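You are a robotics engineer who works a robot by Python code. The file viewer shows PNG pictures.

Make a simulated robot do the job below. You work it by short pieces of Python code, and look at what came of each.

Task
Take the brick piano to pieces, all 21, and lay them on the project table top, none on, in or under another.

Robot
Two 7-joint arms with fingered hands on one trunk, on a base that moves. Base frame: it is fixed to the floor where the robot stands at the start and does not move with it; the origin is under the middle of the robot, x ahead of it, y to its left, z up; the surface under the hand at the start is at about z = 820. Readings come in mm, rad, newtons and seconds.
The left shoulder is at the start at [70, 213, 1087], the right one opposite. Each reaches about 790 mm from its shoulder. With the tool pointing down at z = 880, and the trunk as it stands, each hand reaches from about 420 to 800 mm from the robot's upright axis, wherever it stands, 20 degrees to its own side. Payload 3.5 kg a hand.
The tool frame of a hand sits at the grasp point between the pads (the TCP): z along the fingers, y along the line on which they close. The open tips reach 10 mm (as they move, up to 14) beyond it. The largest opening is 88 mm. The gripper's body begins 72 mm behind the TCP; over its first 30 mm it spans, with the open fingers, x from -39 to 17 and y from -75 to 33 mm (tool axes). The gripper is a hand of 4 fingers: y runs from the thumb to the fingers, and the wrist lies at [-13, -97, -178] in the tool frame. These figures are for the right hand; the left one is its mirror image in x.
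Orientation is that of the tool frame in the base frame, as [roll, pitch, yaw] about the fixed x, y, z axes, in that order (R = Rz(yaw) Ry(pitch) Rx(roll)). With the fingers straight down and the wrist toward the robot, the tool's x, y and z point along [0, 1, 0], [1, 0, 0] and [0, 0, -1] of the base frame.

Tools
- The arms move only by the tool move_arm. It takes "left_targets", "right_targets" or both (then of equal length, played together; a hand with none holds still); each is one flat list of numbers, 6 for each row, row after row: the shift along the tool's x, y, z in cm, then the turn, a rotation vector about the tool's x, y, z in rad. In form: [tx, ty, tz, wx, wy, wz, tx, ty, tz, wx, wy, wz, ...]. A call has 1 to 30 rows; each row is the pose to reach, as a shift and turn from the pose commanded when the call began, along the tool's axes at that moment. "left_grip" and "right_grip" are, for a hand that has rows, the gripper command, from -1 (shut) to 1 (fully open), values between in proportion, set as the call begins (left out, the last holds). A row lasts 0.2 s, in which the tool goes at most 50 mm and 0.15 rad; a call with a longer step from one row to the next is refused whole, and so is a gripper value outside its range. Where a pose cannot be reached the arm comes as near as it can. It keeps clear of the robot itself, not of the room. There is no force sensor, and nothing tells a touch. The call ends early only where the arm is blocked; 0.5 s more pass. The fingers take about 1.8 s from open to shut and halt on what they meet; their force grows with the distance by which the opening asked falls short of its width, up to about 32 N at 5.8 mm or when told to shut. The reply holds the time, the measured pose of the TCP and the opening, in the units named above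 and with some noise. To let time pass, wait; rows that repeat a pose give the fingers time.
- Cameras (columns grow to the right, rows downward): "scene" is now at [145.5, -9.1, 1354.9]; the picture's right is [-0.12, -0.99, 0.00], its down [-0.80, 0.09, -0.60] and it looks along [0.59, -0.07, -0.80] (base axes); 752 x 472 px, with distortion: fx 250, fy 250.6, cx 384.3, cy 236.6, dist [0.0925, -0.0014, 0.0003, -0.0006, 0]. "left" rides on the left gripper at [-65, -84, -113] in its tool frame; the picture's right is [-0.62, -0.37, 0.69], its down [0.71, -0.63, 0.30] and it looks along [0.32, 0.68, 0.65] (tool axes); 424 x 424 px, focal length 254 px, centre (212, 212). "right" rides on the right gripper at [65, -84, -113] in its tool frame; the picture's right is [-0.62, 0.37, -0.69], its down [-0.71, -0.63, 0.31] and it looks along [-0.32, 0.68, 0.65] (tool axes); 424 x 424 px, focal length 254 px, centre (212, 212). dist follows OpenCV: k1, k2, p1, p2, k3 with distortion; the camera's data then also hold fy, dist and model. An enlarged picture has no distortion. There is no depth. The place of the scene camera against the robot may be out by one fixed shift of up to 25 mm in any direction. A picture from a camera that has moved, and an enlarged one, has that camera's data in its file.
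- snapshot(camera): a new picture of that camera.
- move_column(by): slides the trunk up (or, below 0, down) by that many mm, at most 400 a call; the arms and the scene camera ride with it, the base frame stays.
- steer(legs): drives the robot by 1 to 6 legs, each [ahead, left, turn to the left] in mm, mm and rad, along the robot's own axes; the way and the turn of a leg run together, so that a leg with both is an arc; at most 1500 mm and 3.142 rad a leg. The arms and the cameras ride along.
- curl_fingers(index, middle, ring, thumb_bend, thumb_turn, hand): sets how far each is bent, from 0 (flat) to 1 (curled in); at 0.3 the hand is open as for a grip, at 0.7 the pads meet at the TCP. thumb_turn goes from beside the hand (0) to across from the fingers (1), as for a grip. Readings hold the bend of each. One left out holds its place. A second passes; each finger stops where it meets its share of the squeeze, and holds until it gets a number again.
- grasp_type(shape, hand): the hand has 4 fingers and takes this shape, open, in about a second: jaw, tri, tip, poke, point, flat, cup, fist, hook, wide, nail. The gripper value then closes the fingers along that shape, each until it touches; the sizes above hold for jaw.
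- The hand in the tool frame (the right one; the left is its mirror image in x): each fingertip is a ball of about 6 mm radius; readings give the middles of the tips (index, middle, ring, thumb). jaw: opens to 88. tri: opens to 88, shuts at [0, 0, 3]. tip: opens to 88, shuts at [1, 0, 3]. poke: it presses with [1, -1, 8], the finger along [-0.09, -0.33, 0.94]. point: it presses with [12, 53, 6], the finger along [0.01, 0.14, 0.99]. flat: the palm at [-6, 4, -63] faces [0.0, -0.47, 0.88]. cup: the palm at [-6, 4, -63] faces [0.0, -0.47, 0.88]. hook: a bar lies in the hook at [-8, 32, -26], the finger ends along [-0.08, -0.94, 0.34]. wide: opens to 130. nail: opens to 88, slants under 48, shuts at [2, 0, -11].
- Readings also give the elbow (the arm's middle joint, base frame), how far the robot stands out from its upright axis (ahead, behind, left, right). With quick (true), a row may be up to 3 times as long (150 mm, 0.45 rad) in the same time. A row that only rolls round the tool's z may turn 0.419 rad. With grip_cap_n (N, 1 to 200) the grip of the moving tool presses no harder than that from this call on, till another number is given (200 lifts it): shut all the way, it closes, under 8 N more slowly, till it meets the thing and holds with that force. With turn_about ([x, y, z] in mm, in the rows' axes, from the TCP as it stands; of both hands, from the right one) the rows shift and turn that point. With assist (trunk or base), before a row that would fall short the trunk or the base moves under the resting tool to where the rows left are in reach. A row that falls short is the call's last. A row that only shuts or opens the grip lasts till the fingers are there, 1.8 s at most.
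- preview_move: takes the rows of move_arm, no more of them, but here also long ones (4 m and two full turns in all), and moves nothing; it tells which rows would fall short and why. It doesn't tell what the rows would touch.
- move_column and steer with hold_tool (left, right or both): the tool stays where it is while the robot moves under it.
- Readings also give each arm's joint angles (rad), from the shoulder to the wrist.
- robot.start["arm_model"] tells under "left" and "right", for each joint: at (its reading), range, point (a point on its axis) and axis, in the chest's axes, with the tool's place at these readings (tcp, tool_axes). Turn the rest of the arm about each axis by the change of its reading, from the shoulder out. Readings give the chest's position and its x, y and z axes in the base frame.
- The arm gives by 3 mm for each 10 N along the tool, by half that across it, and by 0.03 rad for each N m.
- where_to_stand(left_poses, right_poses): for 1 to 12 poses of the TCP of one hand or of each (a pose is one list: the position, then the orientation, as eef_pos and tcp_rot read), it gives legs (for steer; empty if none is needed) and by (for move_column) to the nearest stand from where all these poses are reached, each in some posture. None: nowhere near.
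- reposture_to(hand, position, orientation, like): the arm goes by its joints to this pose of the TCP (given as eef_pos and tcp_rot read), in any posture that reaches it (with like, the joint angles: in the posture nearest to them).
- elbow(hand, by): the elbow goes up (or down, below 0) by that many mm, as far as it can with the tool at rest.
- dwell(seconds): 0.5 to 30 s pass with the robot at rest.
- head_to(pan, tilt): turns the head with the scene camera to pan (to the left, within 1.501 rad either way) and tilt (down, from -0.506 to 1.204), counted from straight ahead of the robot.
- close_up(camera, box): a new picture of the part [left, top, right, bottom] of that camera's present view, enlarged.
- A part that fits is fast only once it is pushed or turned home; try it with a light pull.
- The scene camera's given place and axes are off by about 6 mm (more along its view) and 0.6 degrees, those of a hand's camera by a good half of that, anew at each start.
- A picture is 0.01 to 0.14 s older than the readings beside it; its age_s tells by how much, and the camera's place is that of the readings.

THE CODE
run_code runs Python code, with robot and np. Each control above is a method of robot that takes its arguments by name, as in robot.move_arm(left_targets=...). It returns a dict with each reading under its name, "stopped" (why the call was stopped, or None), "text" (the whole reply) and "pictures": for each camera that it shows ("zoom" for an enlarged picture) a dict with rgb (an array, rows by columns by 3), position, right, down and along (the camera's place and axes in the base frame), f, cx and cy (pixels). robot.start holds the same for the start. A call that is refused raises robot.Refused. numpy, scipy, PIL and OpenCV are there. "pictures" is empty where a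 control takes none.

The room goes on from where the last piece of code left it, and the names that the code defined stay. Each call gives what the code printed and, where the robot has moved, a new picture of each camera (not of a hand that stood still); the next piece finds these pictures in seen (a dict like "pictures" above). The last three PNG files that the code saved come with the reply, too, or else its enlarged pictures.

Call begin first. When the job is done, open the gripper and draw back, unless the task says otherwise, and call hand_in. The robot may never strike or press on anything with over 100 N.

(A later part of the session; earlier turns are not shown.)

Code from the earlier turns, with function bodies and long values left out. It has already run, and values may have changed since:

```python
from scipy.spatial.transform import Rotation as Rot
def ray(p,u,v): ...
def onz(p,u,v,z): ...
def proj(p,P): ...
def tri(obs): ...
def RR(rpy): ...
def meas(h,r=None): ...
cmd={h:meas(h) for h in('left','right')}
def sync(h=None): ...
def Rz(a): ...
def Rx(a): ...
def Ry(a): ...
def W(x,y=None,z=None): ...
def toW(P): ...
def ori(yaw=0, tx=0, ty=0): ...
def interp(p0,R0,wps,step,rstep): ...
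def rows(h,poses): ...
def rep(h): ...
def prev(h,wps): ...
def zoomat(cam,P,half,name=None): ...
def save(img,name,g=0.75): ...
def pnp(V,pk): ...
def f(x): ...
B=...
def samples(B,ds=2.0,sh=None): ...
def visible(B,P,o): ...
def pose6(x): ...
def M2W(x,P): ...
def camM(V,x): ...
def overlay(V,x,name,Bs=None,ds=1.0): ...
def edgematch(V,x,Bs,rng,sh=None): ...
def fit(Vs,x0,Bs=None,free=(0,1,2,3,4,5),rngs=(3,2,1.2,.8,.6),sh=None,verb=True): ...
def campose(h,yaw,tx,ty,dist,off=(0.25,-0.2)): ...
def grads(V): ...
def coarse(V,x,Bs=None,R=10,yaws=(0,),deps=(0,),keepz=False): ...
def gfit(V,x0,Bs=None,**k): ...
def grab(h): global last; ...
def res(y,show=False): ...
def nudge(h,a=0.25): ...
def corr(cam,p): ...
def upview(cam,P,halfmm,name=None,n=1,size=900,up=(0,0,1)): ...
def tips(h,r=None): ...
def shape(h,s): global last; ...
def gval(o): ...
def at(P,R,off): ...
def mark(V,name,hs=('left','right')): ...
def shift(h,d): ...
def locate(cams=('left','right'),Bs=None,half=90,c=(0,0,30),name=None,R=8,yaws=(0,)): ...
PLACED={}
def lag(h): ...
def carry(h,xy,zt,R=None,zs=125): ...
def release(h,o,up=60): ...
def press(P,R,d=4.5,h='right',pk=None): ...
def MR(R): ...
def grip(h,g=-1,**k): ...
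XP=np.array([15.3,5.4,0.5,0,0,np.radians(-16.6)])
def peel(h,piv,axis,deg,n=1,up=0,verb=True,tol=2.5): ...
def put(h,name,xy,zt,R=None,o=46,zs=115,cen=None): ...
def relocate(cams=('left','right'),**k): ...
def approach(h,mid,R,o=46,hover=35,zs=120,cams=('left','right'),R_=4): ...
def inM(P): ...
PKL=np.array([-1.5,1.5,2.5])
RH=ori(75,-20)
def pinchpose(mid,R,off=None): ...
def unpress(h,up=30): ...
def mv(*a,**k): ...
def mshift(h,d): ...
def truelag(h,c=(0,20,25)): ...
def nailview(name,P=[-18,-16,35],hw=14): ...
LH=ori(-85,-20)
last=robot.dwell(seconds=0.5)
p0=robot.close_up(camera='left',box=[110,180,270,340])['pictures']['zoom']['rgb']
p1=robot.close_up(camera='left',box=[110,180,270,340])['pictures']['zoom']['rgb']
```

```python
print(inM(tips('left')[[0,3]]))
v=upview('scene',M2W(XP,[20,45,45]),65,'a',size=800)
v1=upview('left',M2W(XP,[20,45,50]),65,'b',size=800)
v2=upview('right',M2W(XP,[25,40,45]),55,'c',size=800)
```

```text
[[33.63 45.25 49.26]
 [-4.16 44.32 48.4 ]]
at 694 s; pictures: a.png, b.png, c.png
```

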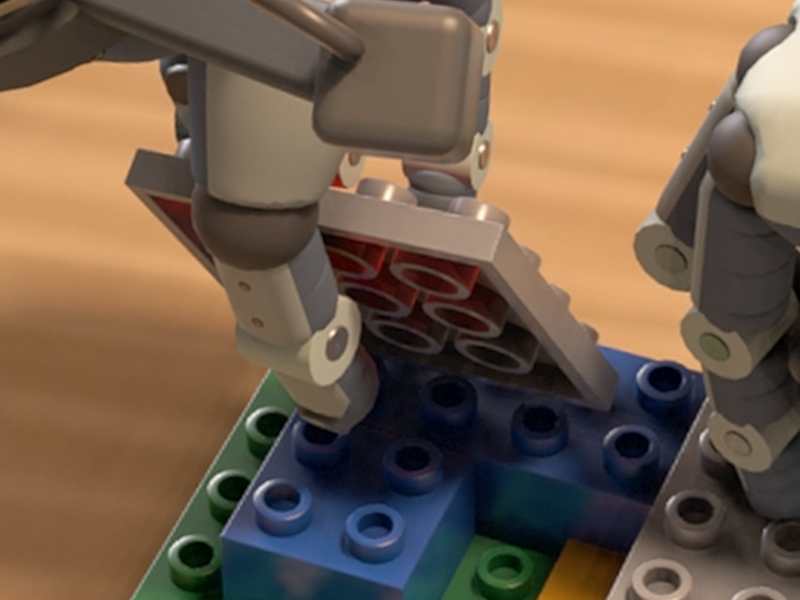

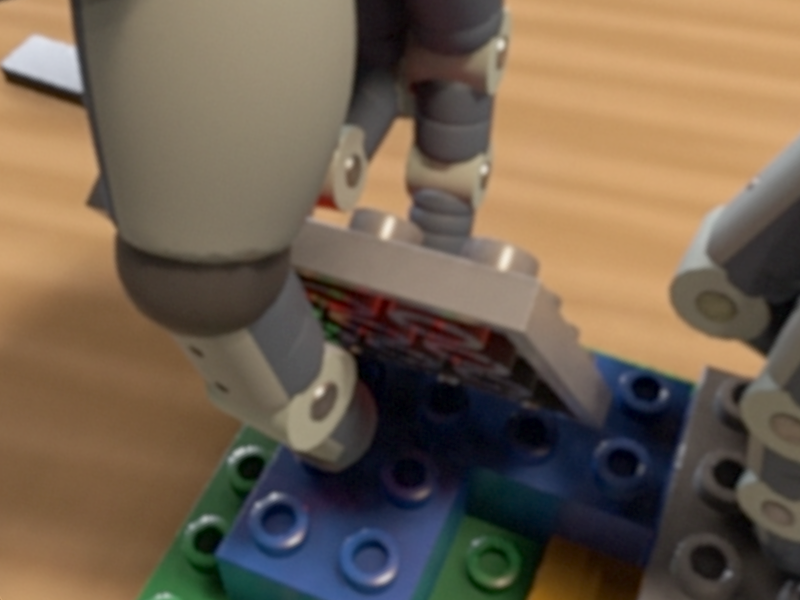

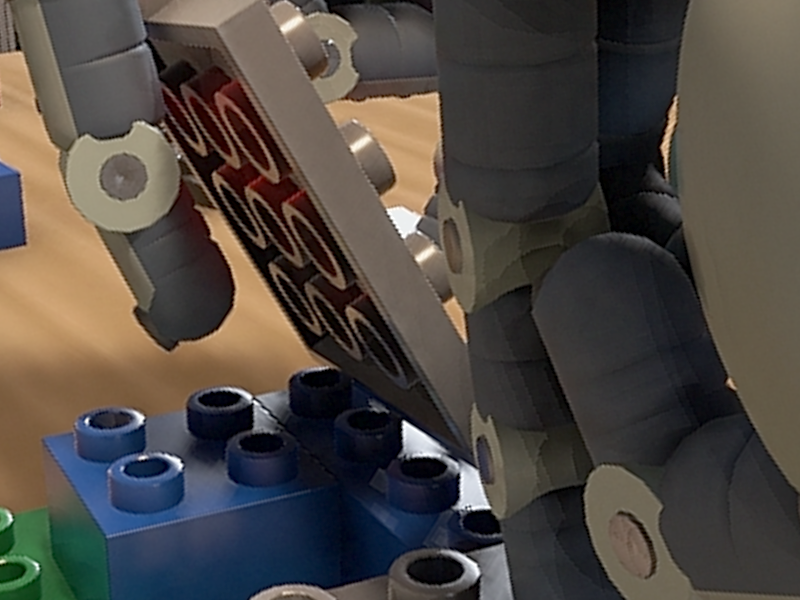

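```python
mv(left=mshift('left',[4,2,0]),step=2,quiet=True)
grip('left',-1,grip_cap_n=10)
p0=robot.close_up(camera='left',box=[110,180,270,340])['pictures']['zoom']['rgb']
mv(left=shift('left',[0,0,10]),step=3)
p1=robot.close_up(camera='left',box=[110,180,270,340])['pictures']['zoom']['rgb']
save(np.hstack([p0,p1]),'a')
v=upview('right',M2W(XP,[20,45,55]),55,'b',size=600)
```

```text
left grip 8.1 [59.86 60.87 49.67 44.92 65.55 51.4 ]
left at [50.57 63.16 61.29] err [-0.61 -0.32 -0.43] rot [-0.05 -0.08  0.01] open 8.3
at 699 s; pictures: scene, left, a.png, b.png
```

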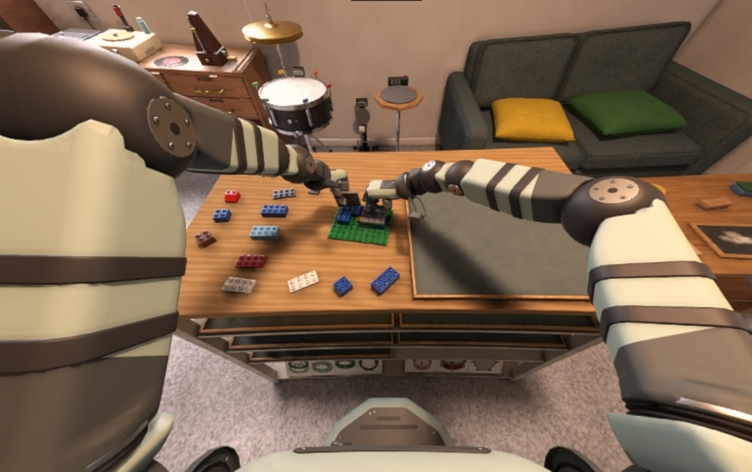

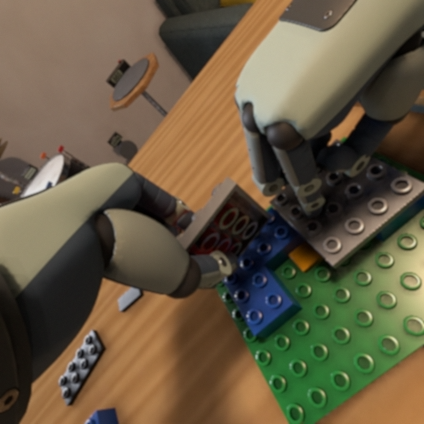

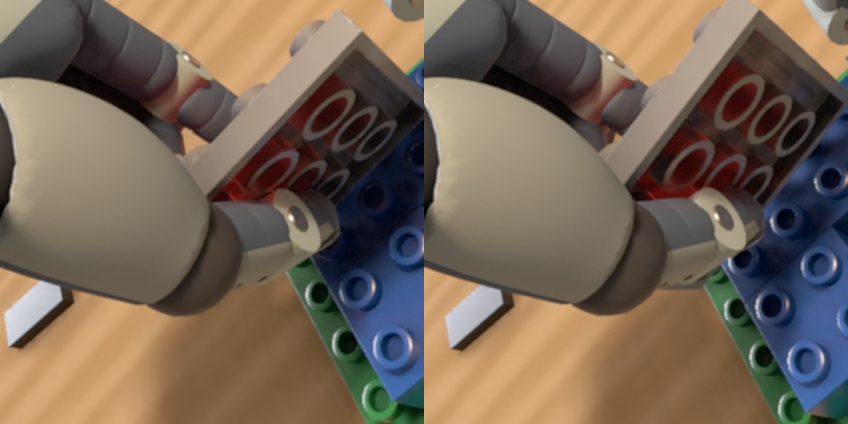

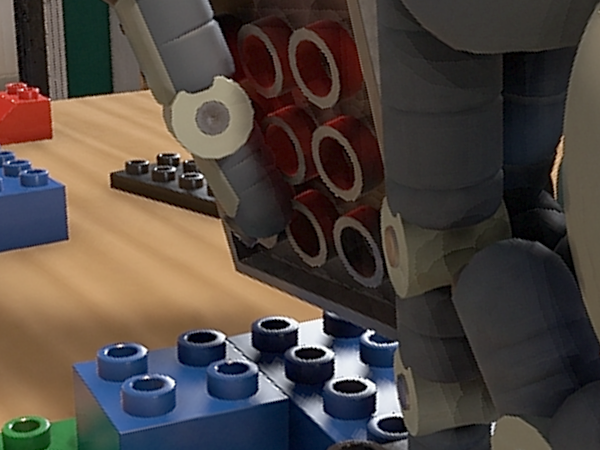

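```python
mv(right=shift('right',[0,0,4]),quiet=True)
R0=cmd['left'][1];Rp=Rz(np.radians(10))@R0@Rx(np.radians(-14))
mv(left=[(W(55,100,75),R0),(W(85,180,65),Rp),(W(85,182,42),Rp)],step=15,quiet=True);nudge('left')
v=upview('scene',W(85,182,20),70,'a',size=600)
for i in range(12):
    mv(left=shift('left',[0,0,-2]),quiet=True)
    l=lag('left');print(toW(cmd['left'][0])[2],l,last['left_opening'])
    if l[2]>1.6 or toW(cmd['left'][0])[2]<23: break
v=upview('scene',W(85,182,20),70,'b',size=600)
```

```text
39.623731579568584 [-0.49  0.66  0.27] 7.4
37.623731579568584 [-0.66  0.15  0.37] 7.4
35.623731579568584 [ 0.08 -0.4   0.57] 8.1
33.623731579568584 [-1.15  0.12  0.07] 8.0
31.623731579568584 [-0.96  0.23  0.87] 8.0
29.623731579568584 [ 0.11 -0.8   0.27] 8.0
27.623731579568584 [-1.04 -0.07  0.77] 8.0
25.623731579568584 [-1.21 -0.59  0.07] 8.0
23.623731579568584 [-1.39 -0.8   0.77] 8.3
21.623731579568584 [ 0.06 -1.6   2.07] 8.2
at 709 s; pictures: scene, left, a.png, b.png
```

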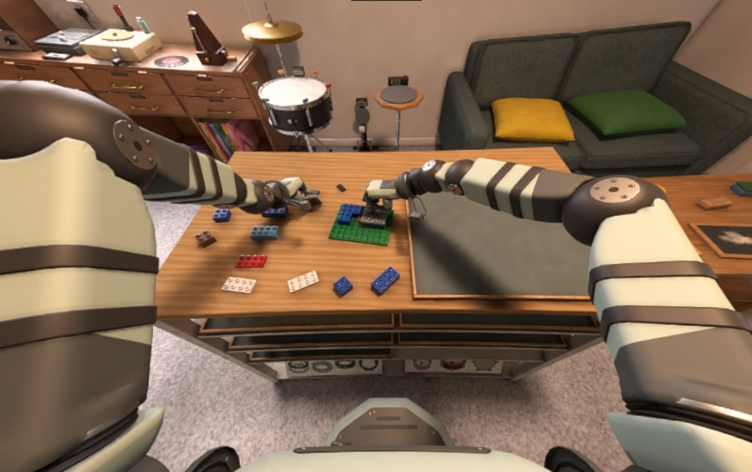

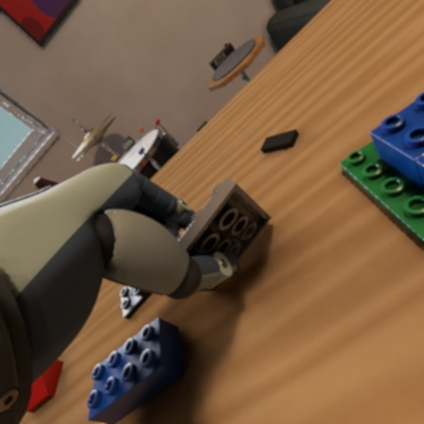

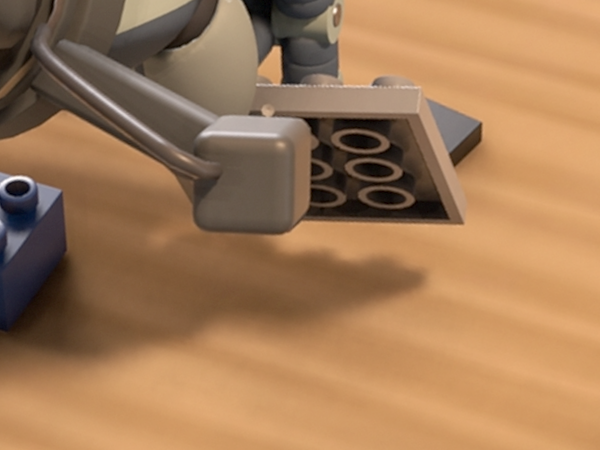

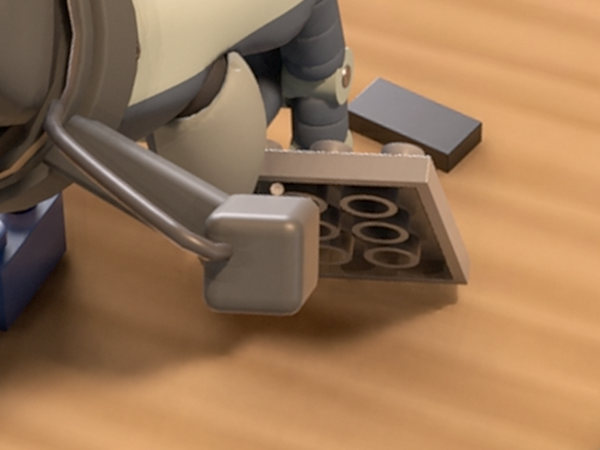

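```python
mv(left=shift('left',[0,0,1]),lg=gval(52),grip_cap_n=200,quiet=True);mv(lg=gval(52),hold=1,quiet=True)
v=upview('left',W(75,182,15),70,'a',size=500)
mv(left=shift('left',[-32,2,0]),step=4,quiet=True)
v=upview('left',W(70,182,15),70,'b',size=500)
```

```text
at 713 s; pictures: scene, left, a.png, b.png
```

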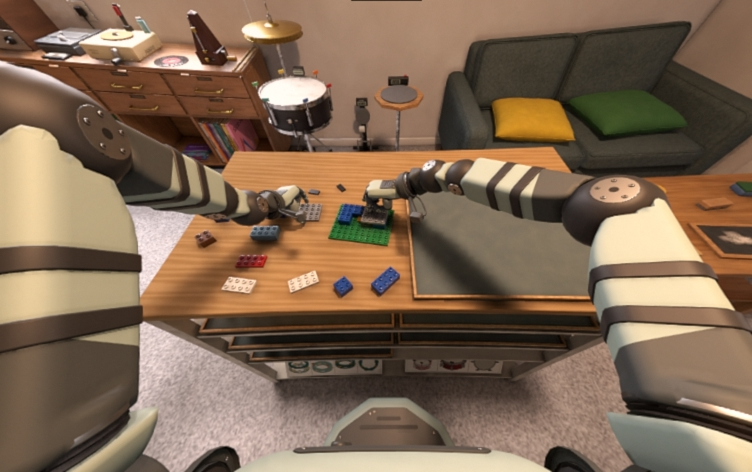

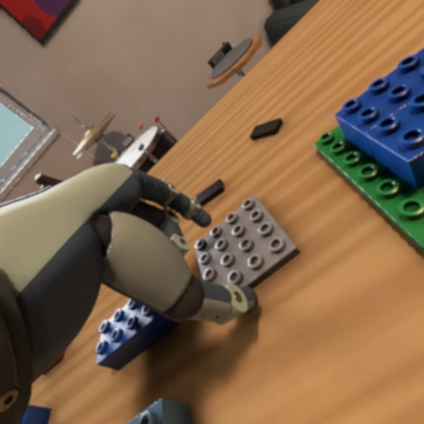

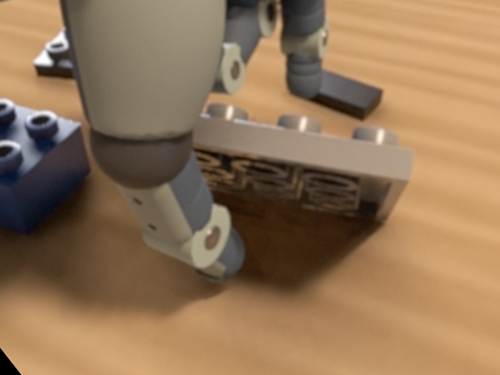

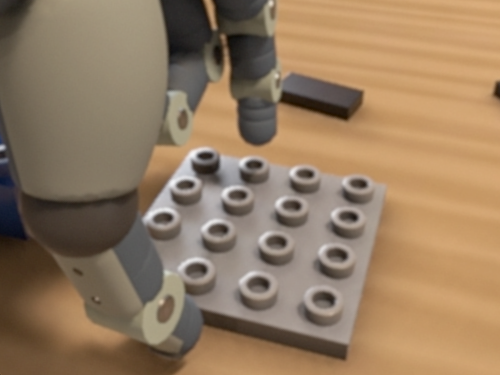

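```python
PLACED['greyL']=(65,182)
mv(left=[shift('left',[-8,0,1]),shift('left',[-8,0,70])],step=10,quiet=True);nudge('left')
unpress('right',22)
relocate(('right','scene'),R=6,yaws=(-2,0,2))
press([16,-32,32],RH,5.5)
OFF=[0,0,2.6]
Rg=ori(-85+0,-7,5)
Rg=ori(-90,-7,5)
t=prev('left',[pinchpose([0,48,80],Rg),pinchpose([0,48,20.3],Rg)]);print(t[:200]);assert t.startswith('every')
approach('left',[0,48,20.3],Rg,o=44,hover=35,zs=85)
grip('left',gval(14),grip_cap_n=200);print(inM(tips('left')[[0,3]]),lag('left'))
ok=peel('left',[0,64,6.4],[-1,0,0],4,3,up=0.1,tol=5)
v=upview('scene',M2W(XP,[0,48,20]),50,'a',size=600)
if ok:
    ok=peel('left',[0,64,6.4],[-1,0,0],1,2,up=2.5,tol=5)
    mv(left=mshift('left',[-3,0,12]),step=5)
v=upview('scene',M2W(XP,[0,48,25]),60,'b',size=600)
```

```text
right sees model at [19.92 22.26  0.81] [ 0.04  0.17 -9.2 ]
scene sees model at [19.19 22.75  0.2 ] [-0.6   0.06 -9.4 ]
right at [ 31.48 -13.46  41.09] err [0.08 1.36 6.43] rot [ 0.19 -0.29  0.01] open 0.0
tip [ 29.54 -12.25  38.99]
every row is in reach
left fingertips at the last pose, as now bent (base frame): [[604.0, 287.0, 844.0], [617.0, 324.0, 883.0], [630.0, 325.0, 890.0], [618.0, 349.0, 837.0]]
left sees model at [20.11 23.01 -0.19] [ 0.21  0.06 -9.31]
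right sees model at [19.58 22.97  0.74] [ 0.1   0.02 -9.28]
left at [27.03 70.63 22.59] err [-0.4  -0.08 -0.78] rot [-0.24 -0.1   0.01] open 42.8
left grip 22.1 [23.8  52.62 22.22 29.76 88.06 18.68]
[[-0.88 29.88 21.72]
 [-0.73 65.82 18.18]] [-0.72  0.2  -0.58]
lag [-0.81  0.64 -1.03] other [0.16 1.67 5.63] open 23.2 [  0.2  19.6   3.    0.  -16.2   2.5]
lag [-1.32 -0.52 -0.7 ] other [-0.07  2.15  5.73] open 22.7 [  0.2  19.6   3.    0.  -16.2   2.5]
lag [ 0.15 -0.01  0.02] other [1.39 1.35 5.73] open 22.7 [  0.2  19.6   3.    0.  -16.2   2.5]
lag [-1.28 -0.85  0.32] other [0.38 2.98 5.63] open 22.6 [  0.2  19.6   3.    0.  -16.2   2.5]
lag [-0.31 -0.02 -1.38] other [0.38 2.98 5.63] open 22.6 [  0.2  19.6   3.    0.  -16.2   2.5]
left at [24.27 74.45 44.59] err [-0.92 -1.14  0.62] rot [ 0.11  0.3  -0.23] open 22.6
at 734 s; pictures: scene, right, left, a.png, b.png
```

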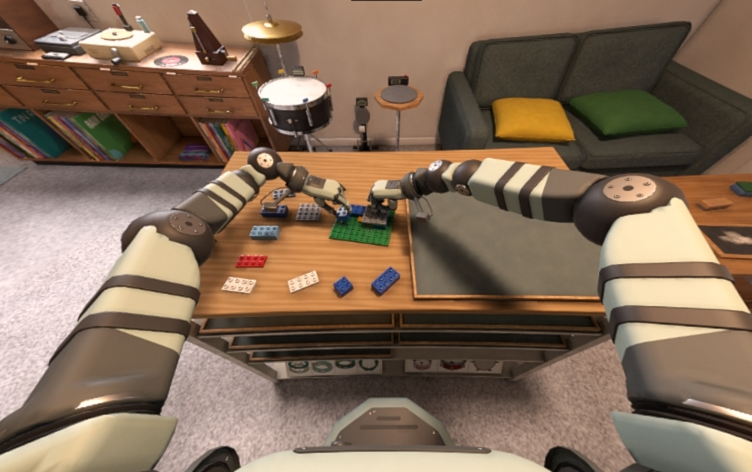

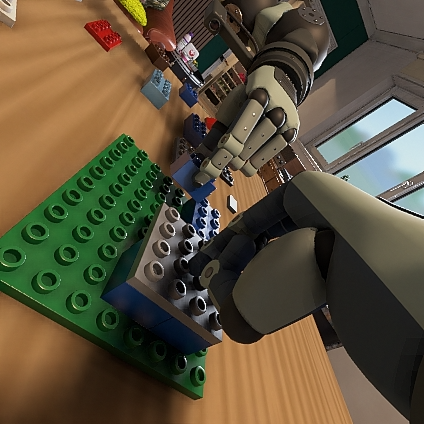

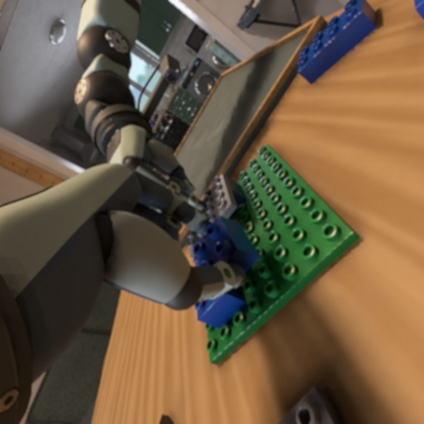

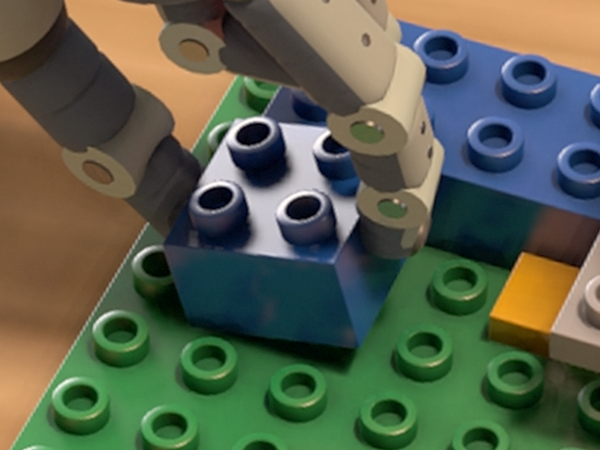

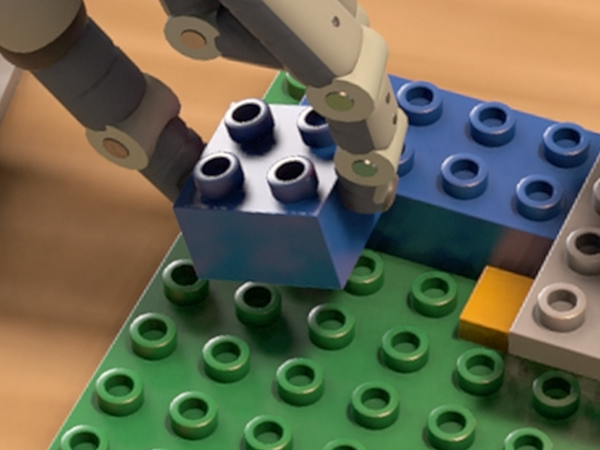

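```python
B.pop('legFL')
put('left','legFL',(-112,412),17,ori(-45,-7,5),o=46,zs=85)
mv(right=shift('right',[0,0,-3.5]),step=1.5)
Rg=ori(0,-2,-8)
approach('left',[32,10,18.3],Rg,o=44,hover=35,zs=90)
grip('left',gval(14),grip_cap_n=200);print(inM(tips('left')[[0,3]]),lag('left'))
ok=peel('left',[32,64,6.4],[-1,0,0],3,1,up=4.2,tol=5)
for i in range(3):
    if not ok or lag('left')[2]>-1.5: break
    ok=peel('left',[32,64,8],[-1,0,0],1,1,up=1.8,tol=4)
v=upview('scene',M2W(XP,[25,30,20]),55,'a',size=600)
v=upview('left',M2W(XP,[25,25,20]),55,'b',size=600)
```

```text
down at [-111.77  411.66   15.37] [ 0.88 -1.09  1.52] 22.6
right at [ 31.84 -11.23  39.99] err [0.44 3.59 8.83] rot [ 0.31 -0.5  -0.04] open 0.0
left sees model at [15.87 20.24  1.  ] [ -0.08   0.1  -10.01]
right sees model at [17.55 20.5  -0.14] [-1.16  0.51 -9.66]
left at [51.65 24.05 23.89] err [ 1.74 -1.08  2.52] rot [-0.13  0.06  0.21] open 44.6
left grip 22.7 [68.36 19.6  20.58 31.93 25.06 20.73]
[[51.03  8.07 20.08]
 [14.2   7.22 20.23]] [ 1.34 -1.1   2.02]
lag [ 0.12 -2.29 -3.67] other [0.94 3.52 9.13] open 22.4 [ -1.   17.5   3.6  -1.9 -19.3   2.3]
lag [-0.2  -1.76 -3.08] other [ 0.67  1.5  11.73] open 22.3 [ -1.   17.5   3.6  -1.9 -19.3   2.3]
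lag [ 0.13 -2.23 -4.2 ] other [-0.32  1.43 10.53] open 22.3 [ -1.   17.5   3.6  -1.9 -19.3   2.3]
lag [0.62 0.88 0.4 ] other [0.87 1.51 8.83] open 22.4 [ -1.   17.5   3.6  -1.9 -19.3   2.3]
at 758 s; pictures: scene, left, a.png, b.png
```

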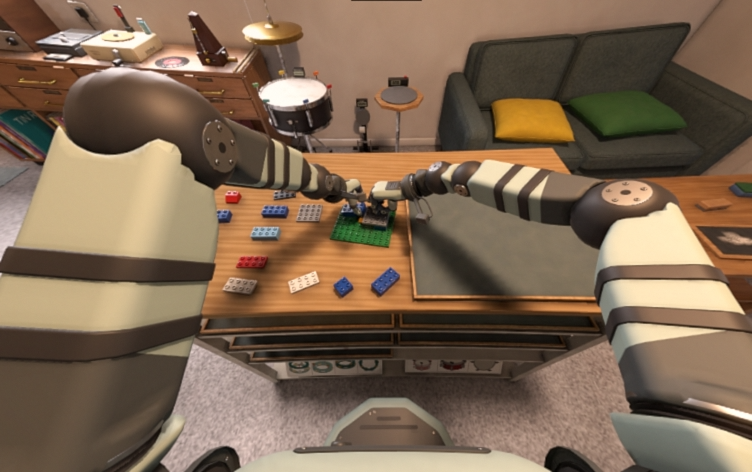

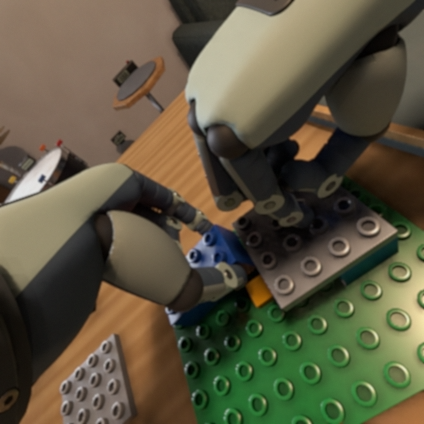

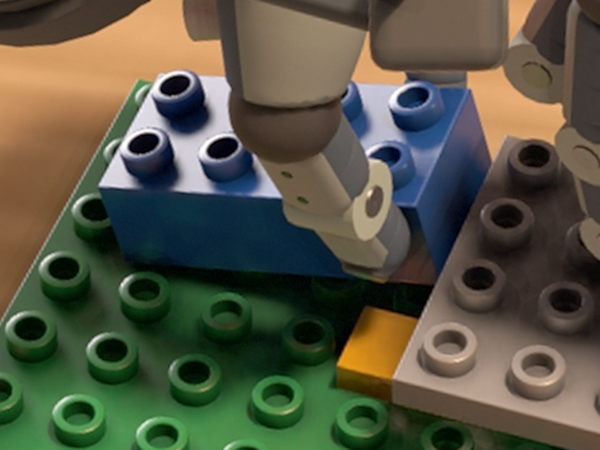

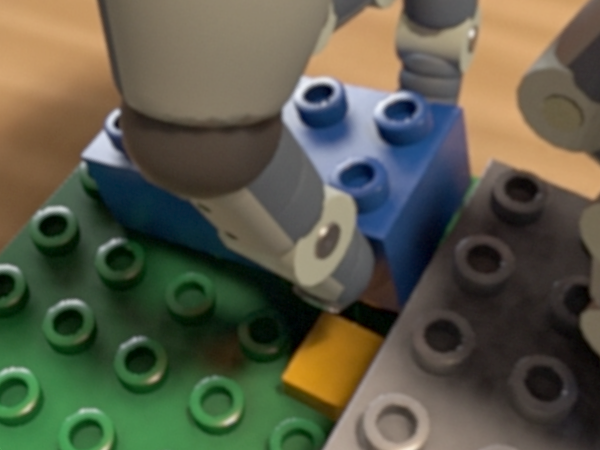

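```python
mv(right=shift('right',[0,0,4]),quiet=True,step=2)
ok=peel('left',[32,10,28],[1,0,0],1.5,4,up=2.2,tol=4)
mv(left=mshift('left',[0,8,10]),step=4,quiet=True)
v=upview('scene',M2W(XP,[25,30,30]),60,'a',size=500)
assert ok
B.pop('legBL')
put('left','legBL',(-92,178),16,ori(0,-2,-2),o=44,zs=85,cen=(-92,200))
v=upview('scene',W(-60,200,0),130,'b',size=600)
```

```text
lag [-0.05 -1.87  0.54] other [-0.21 -0.26  5.93] open 22.4 [ -1.   17.5   3.6   0.  -18.3   1.9]
lag [ 0.08 -0.05 -0.62] other [-0.04  0.15  5.93] open 22.4 [ -1.   17.5   3.6   0.  -18.3   1.9]
lag [-0.72  0.8  -0.66] other [-0.13 -0.06  5.83] open 22.4 [ -1.   17.5   3.6   0.  -18.3   1.9]
lag [-0.31 -0.16 -0.21] other [-0.13  0.04  6.03] open 22.4 [ -1.   17.5   3.6   0.  -18.3   1.9]
down at [-91.82 178.29  14.75] [1.09 1.51 1.75] 22.0
at 773 s; pictures: scene, left, a.png, b.png
```

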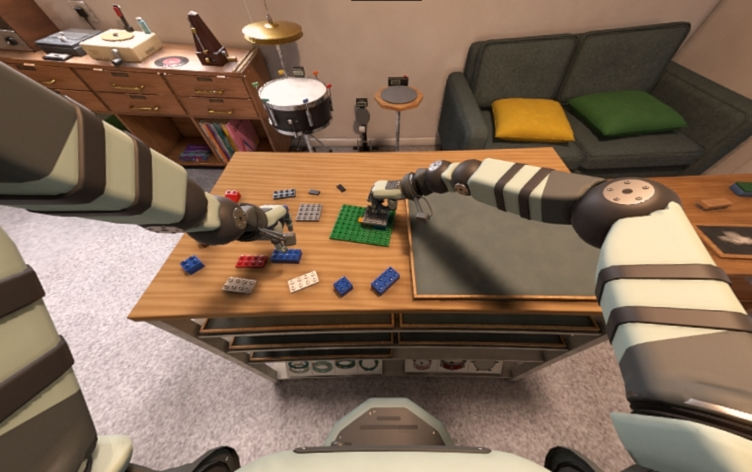

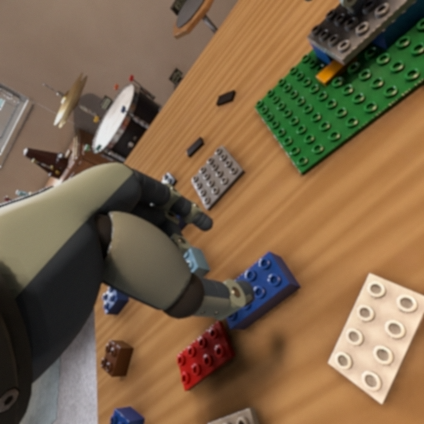

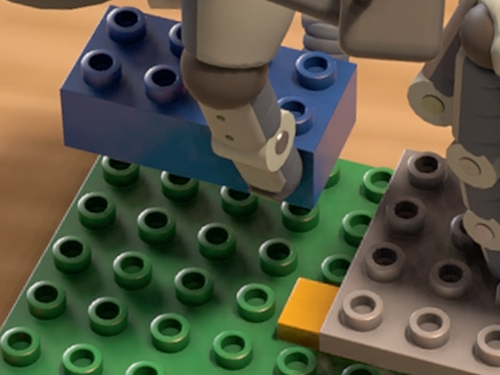

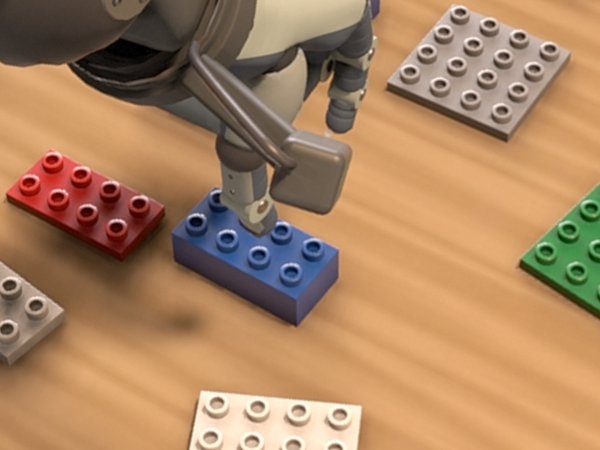

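```python
mv(left=[(W(-60,170,110),ori(-30,-10)),(W(20,120,100),LH)],quiet=True);nudge('left')
unpress('right',50)
mv(right=(W(-40,-90,110),ori(10,-18,5)),quiet=True);nudge('right')
shape('left','poke');shape('right','nail');mv(rg=gval(42),grip_cap_n=200,quiet=True);mv(rg=gval(42),quiet=True);print(last['right_fingertips'],last['right_bend'])
last=robot.curl_fingers(index=0.2,hand='right');last=robot.dwell(seconds=0.5);print(last['right_fingertips'],last['right_bend'])
relocate(R=6,yaws=(-2,0,2))
v=upview('left',cmd['right'][0]+[0,0,12],70,'a',size=800)
```

```text
[[0.8, 26.7, -9.8], [-7.0, -2.2, -39.1], [-20.1, -5.9, -46.1], [0.1, -26.4, -10.3]] [0.58, 0.93, 0.95, 0.38, 1.0]
[[4.9, 50.0, 1.2], [-7.0, -2.2, -39.1], [-20.1, -5.9, -46.1], [1.0, -28.2, -10.7]] [0.33, 0.93, 0.95, 0.38, 1.0]
left sees model at [16.83 19.44 -0.94] [ -0.26   0.15 -10.42]
right sees model at [18.14 18.8   0.18] [  0.08  -0.01 -10.36]
at 787 s; pictures: scene, right, left, a.png
```

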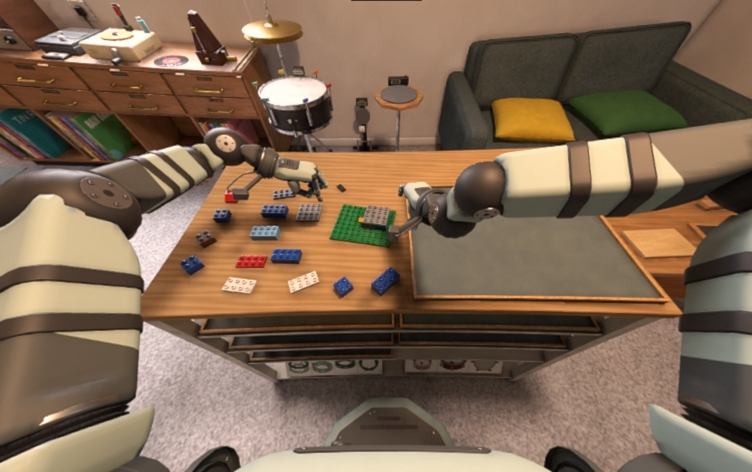

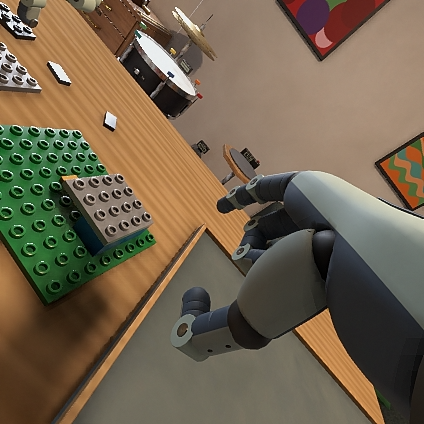

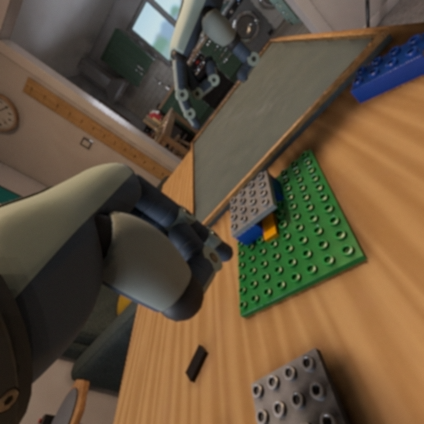

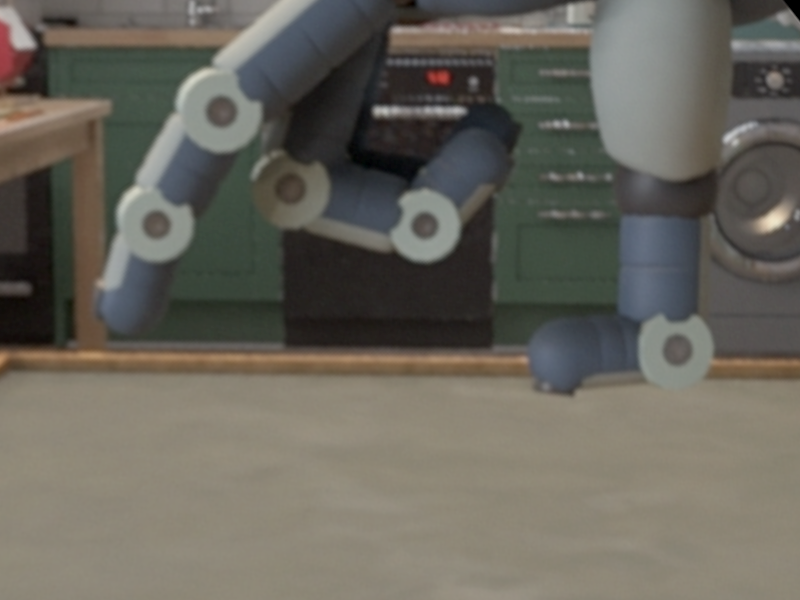

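```python
last=robot.curl_fingers(index=0.0,hand='right');last=robot.dwell(seconds=0.5);print(last['right_fingertips'])
TH_=np.array([0.6,-27.5,-10.6])
press([0,32,6.4],LH,10,h='left',pk=PKL)
Rg=MR(ori(0,-17,3))
def thumbat(P): return at(M2W(XP,P),Rg,TH_)
print([inM(toW(thumbat([-27,-16,18.8])[0]+Rg@np.array(t))) for t in last['right_fingertips']])
mv(right=[thumbat([-30,-30,90]),thumbat([-28,-16,60])],quiet=True);nudge('right')
relocate(R=4);Rg=MR(ori(0,-17,3))
mv(right=thumbat([-26,-16,30]),step=10,quiet=True);nudge('right')
mv(right=thumbat([-26,-16,18.8]),step=4)
print(inM(tips('right')))
v=upview('left',M2W(XP,[-15,-16,20]),35);mark(v,'a')
v=upview('right',M2W(XP,[0,-16,25]),55,'b',size=700)
```

```text
[[10.3, 82.5, -21.3], [-7.0, -2.2, -39.1], [-20.1, -5.9, -46.1], [-0.6, -26.5, -10.7]]
left at [25.12 52.46 13.39] err [ 0.57 -0.52  8.66] rot [-0.22 -0.42 -0.07] open 0.1
tip [22.93 52.43 11.19]
[array([74.3 , -6.85, 60.95]), array([-11.01, -25.08,  53.03]), array([-16.39, -38.53,  57.98]), array([-26.05, -17.2 ,  19.13])]
left sees model at [17.6  20.94 -0.41] [ 0.13 -0.28 -9.98]
right sees model at [18.11 20.44 -0.4 ] [  0.1    0.14 -10.24]
right at [18.46  4.62 16.19] err [ 0.08  0.32 -0.99] rot [0.11 0.01 0.14] open 94.4
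[[ 75.32  -6.43  59.94]
 [ -9.95 -24.85  52.03]
 [-15.3  -38.32  56.96]
 [-25.03 -16.95  18.15]]
at 797 s; pictures: scene, right, left, a.png, b.png
```

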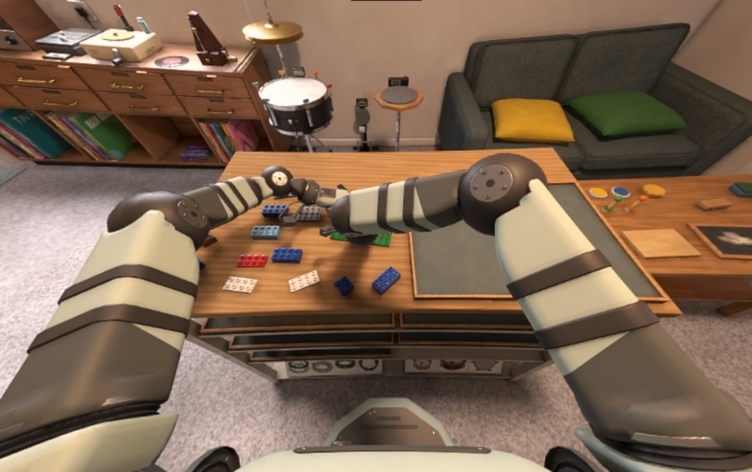

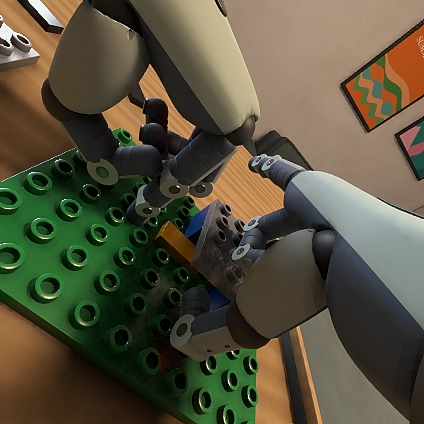

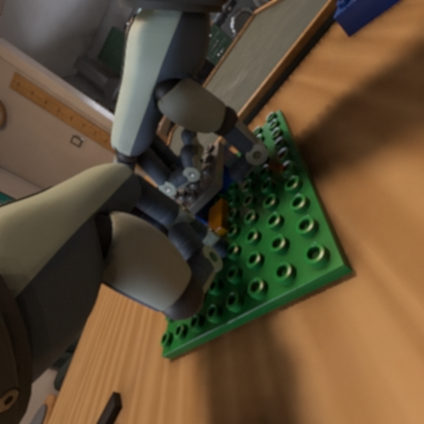

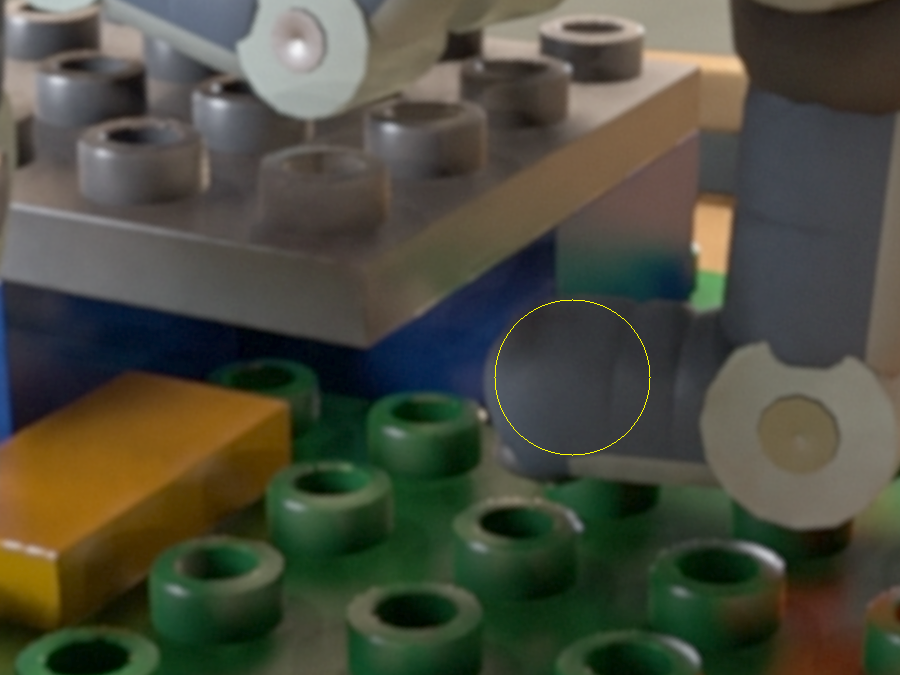

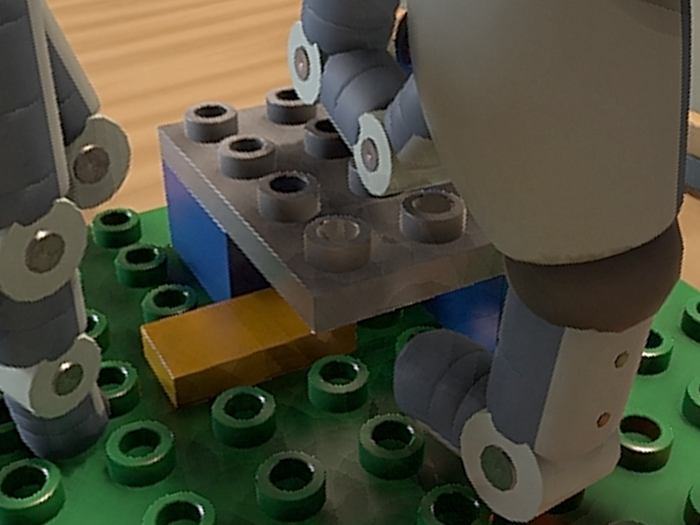

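```python
Rg=MR(ori(0,-20,3))
mv(right=thumbat([-26,-16,19.3]),step=4,quiet=True)
mv(right=thumbat([-11,-16,19.3]),step=3)
v=upview('left',M2W(XP,[-5,-16,22]),40,'a',size=600)
mv(right=thumbat([-11,-16,25]),step=3);print(lag('left'),last['right_fingertips'][3])
mv(right=thumbat([-11,-16,27.5]),step=3);print(lag('left'),last['right_fingertips'][3])
v=upview('left',M2W(XP,[-5,-16,22]),40,'b',size=600)
v=upview('right',M2W(XP,[0,-16,25]),55,'c',size=600)
```

```text
right at [33.    1.47 19.39] err [-0.22 -0.18  0.17] rot [ 0.08 -0.13  0.32] open 94.5
right at [33.63  1.01 23.19] err [ 0.41 -0.64 -1.73] rot [ 0.04 -0.42  0.25] open 95.6
[2.76 1.23 7.46] [-0.5, -28.5, -9.9]
right at [34.66  2.08 24.69] err [ 1.44  0.43 -2.73] rot [-0.04 -0.58  0.36] open 95.5
[1.94 1.47 9.26] [-0.9, -28.7, -9.6]
at 800 s; pictures: scene, right, a.png, b.png, c.png
```

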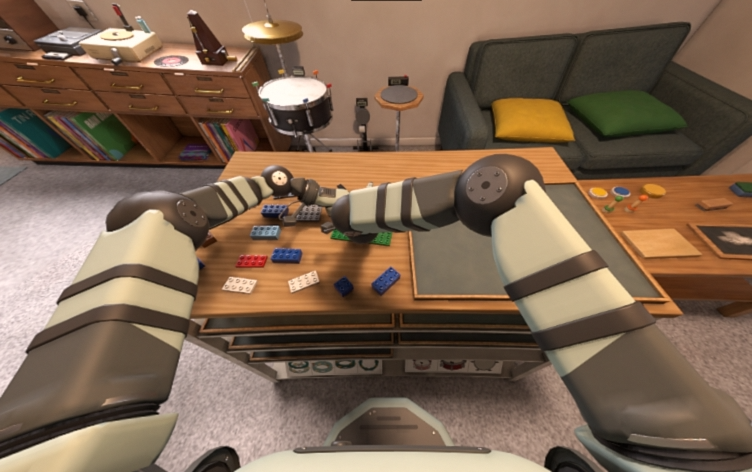

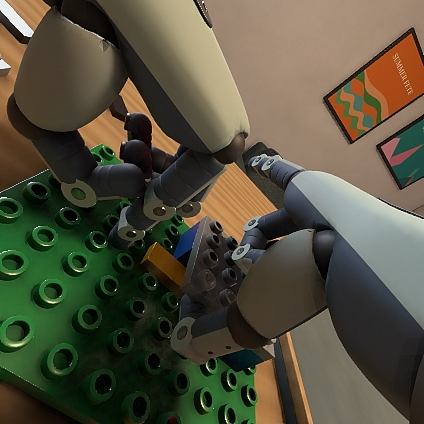

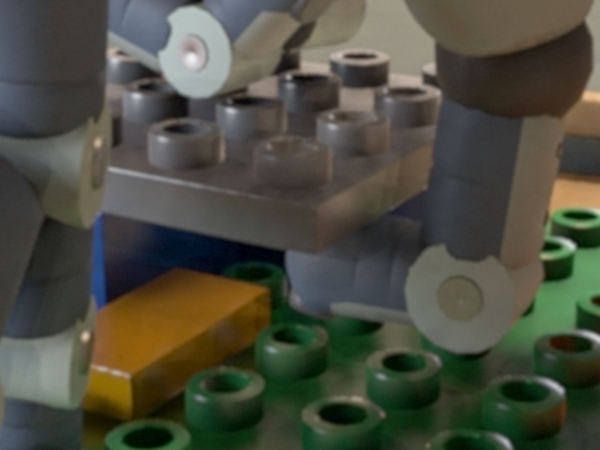

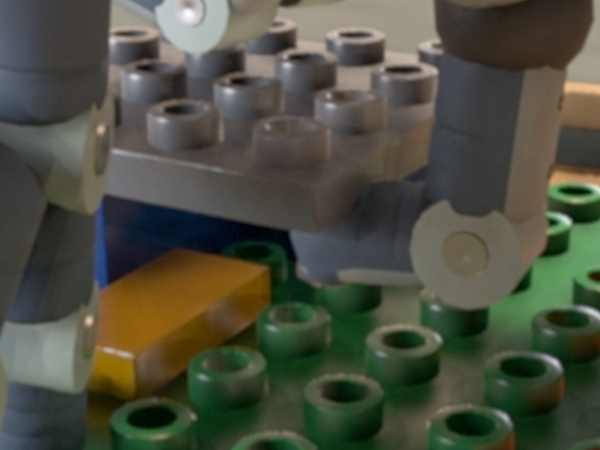

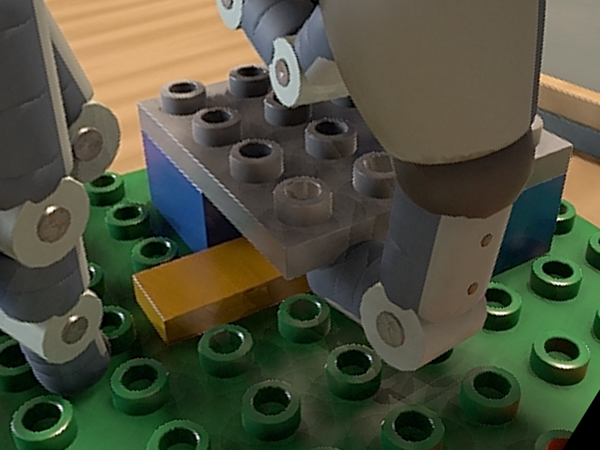

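```python
mv(left=shift('left',[0,0,-3.5]),quiet=True,step=1.8)
for i in range(5):
    mv(right=shift('right',[0,0,1.5]),quiet=True);l=lag('right');print(l,lag('left'),last['right_fingertips'][3])
    if l[2]>-1.5: break
v=upview('left',M2W(XP,[0,-16,26]),42,'b',size=700)
v2=upview('right',M2W(XP,[5,-20,25]),58,'c',size=700)
```

```text
[ 1.82 -0.65 -3.53] [ 2.73  1.62 11.96] [-1.2, -29.7, -9.2]
[ 2.18  1.38 -3.23] [ 2.74  1.52 12.16] [-1.4, -30.2, -9.2]
[ 0.37 -0.04  0.47] [ 2.63  1.72 11.86] [0.9, -27.8, -11.0]
at 804 s; pictures: scene, right, b.png, c.png
```

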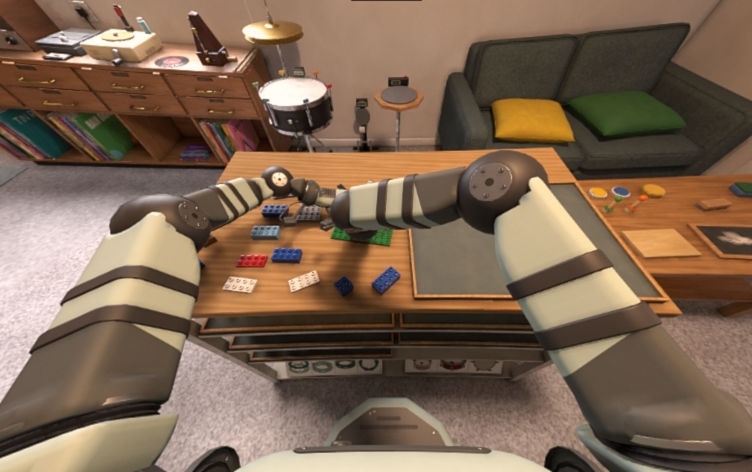

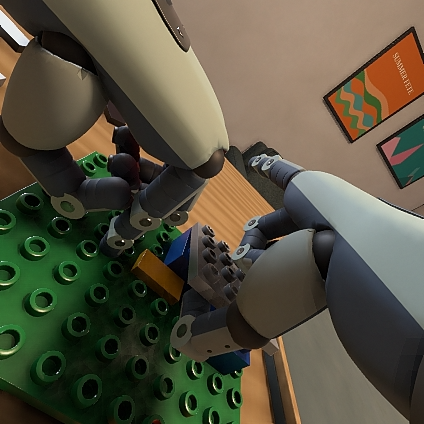

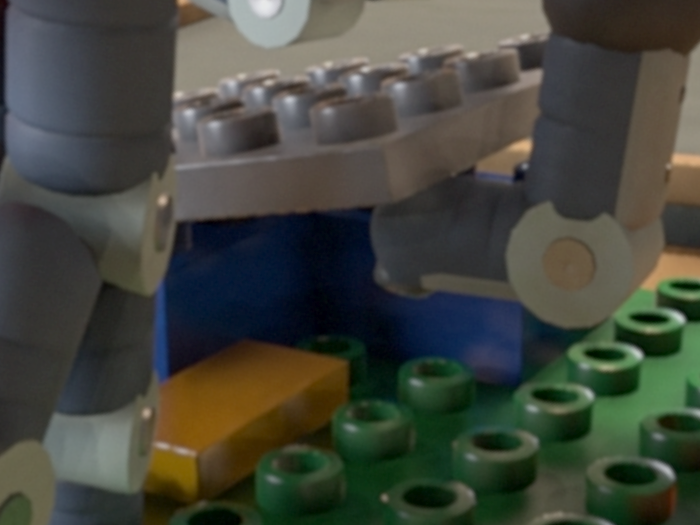

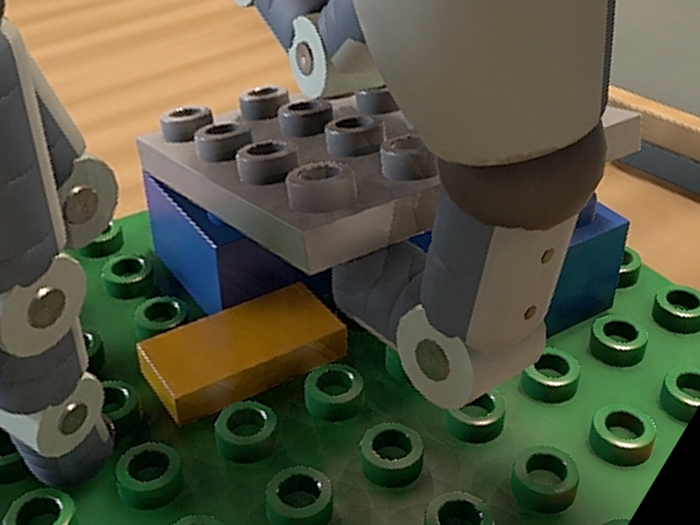

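```python
mv(left=shift('left',[0,0,7]),quiet=True,step=2.5)
mv(right=[mshift('right',[0,0,-2]),mshift('right',[-17,0,-2]),mshift('right',[-22,0,55])],step=5,quiet=True);nudge('right')
shape('right','tip');mv(rg=gval(78),quiet=True)
mv(right=(M2W(XP,[5,-32,75]),MR(ori(0,8,3))),quiet=True);nudge('right')
Bb={k:B[k] for k in B if k!='greyR'}
relocate(R=4,Bs=Bb)
v=upview('left',M2W(XP,[10,-25,32]),55,None,size=800)
v2=upview('right',M2W(XP,[10,-30,30]),60,None,size=800)
Bw={'w':(-64,0,-64,0,0,6.4,1)}
best=None
for a in(5,8,11,14):
    xw=np.r_[toW(M2W(XP,[48,0,25.6])),Rot.from_matrix(Rz(XP[5])@Ry(np.radians(a))).as_rotvec()]
    xw=fit(v2,xw,Bw,rngs=(2,1.5,1,.8,.6))
overlay(v2,xw,'a',Bw,2);save(v['rgb'],'b')
print(inM(toW(M2W(xw,[[-64,-32,3.2],[0,-32,3.2]]))))
for R_ in(ori(0,8),ori(25,8)): print(prev('right',[(W(145,-25,70),R_),(W(145,-25,8),R_)]).split('\n')[0][:150])
```

```text
left sees model at [17.62 18.03  0.56] [ 0.03 -0.27 -9.63]
right sees model at [18.74 16.96  1.45] [-0.21 -0.47 -9.64]
fit [65.78  9.3  27.16] [ 0.97  5.96 -9.38] n 286 med 0.154
fit [64.63 10.74 29.28] [ 2.63  7.37 -9.06] n 279 med 0.143
fit [67.88  7.44 22.11] [ -1.22   9.63 -10.18] n 291 med 0.174
fit [65.86  8.47 26.88] [ 1.22 11.11 -9.66] n 344 med 0.102
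[[-13.69 -32.91  41.76]
 [ 49.1  -32.93  29.37]]
right hand would fall short: row 1, 2 (row 1: the arm would meet the robot's body; short by 54.0 mm and 0.087 rad; no clear posture reaches the last p
right hand would fall short: row 1, 2 (row 1: the arm is stretched; short by 23.0 mm and 0.122 rad; no clear posture reaches the last pose from here;
at 812 s; pictures: scene, right, a.png, b.png
```

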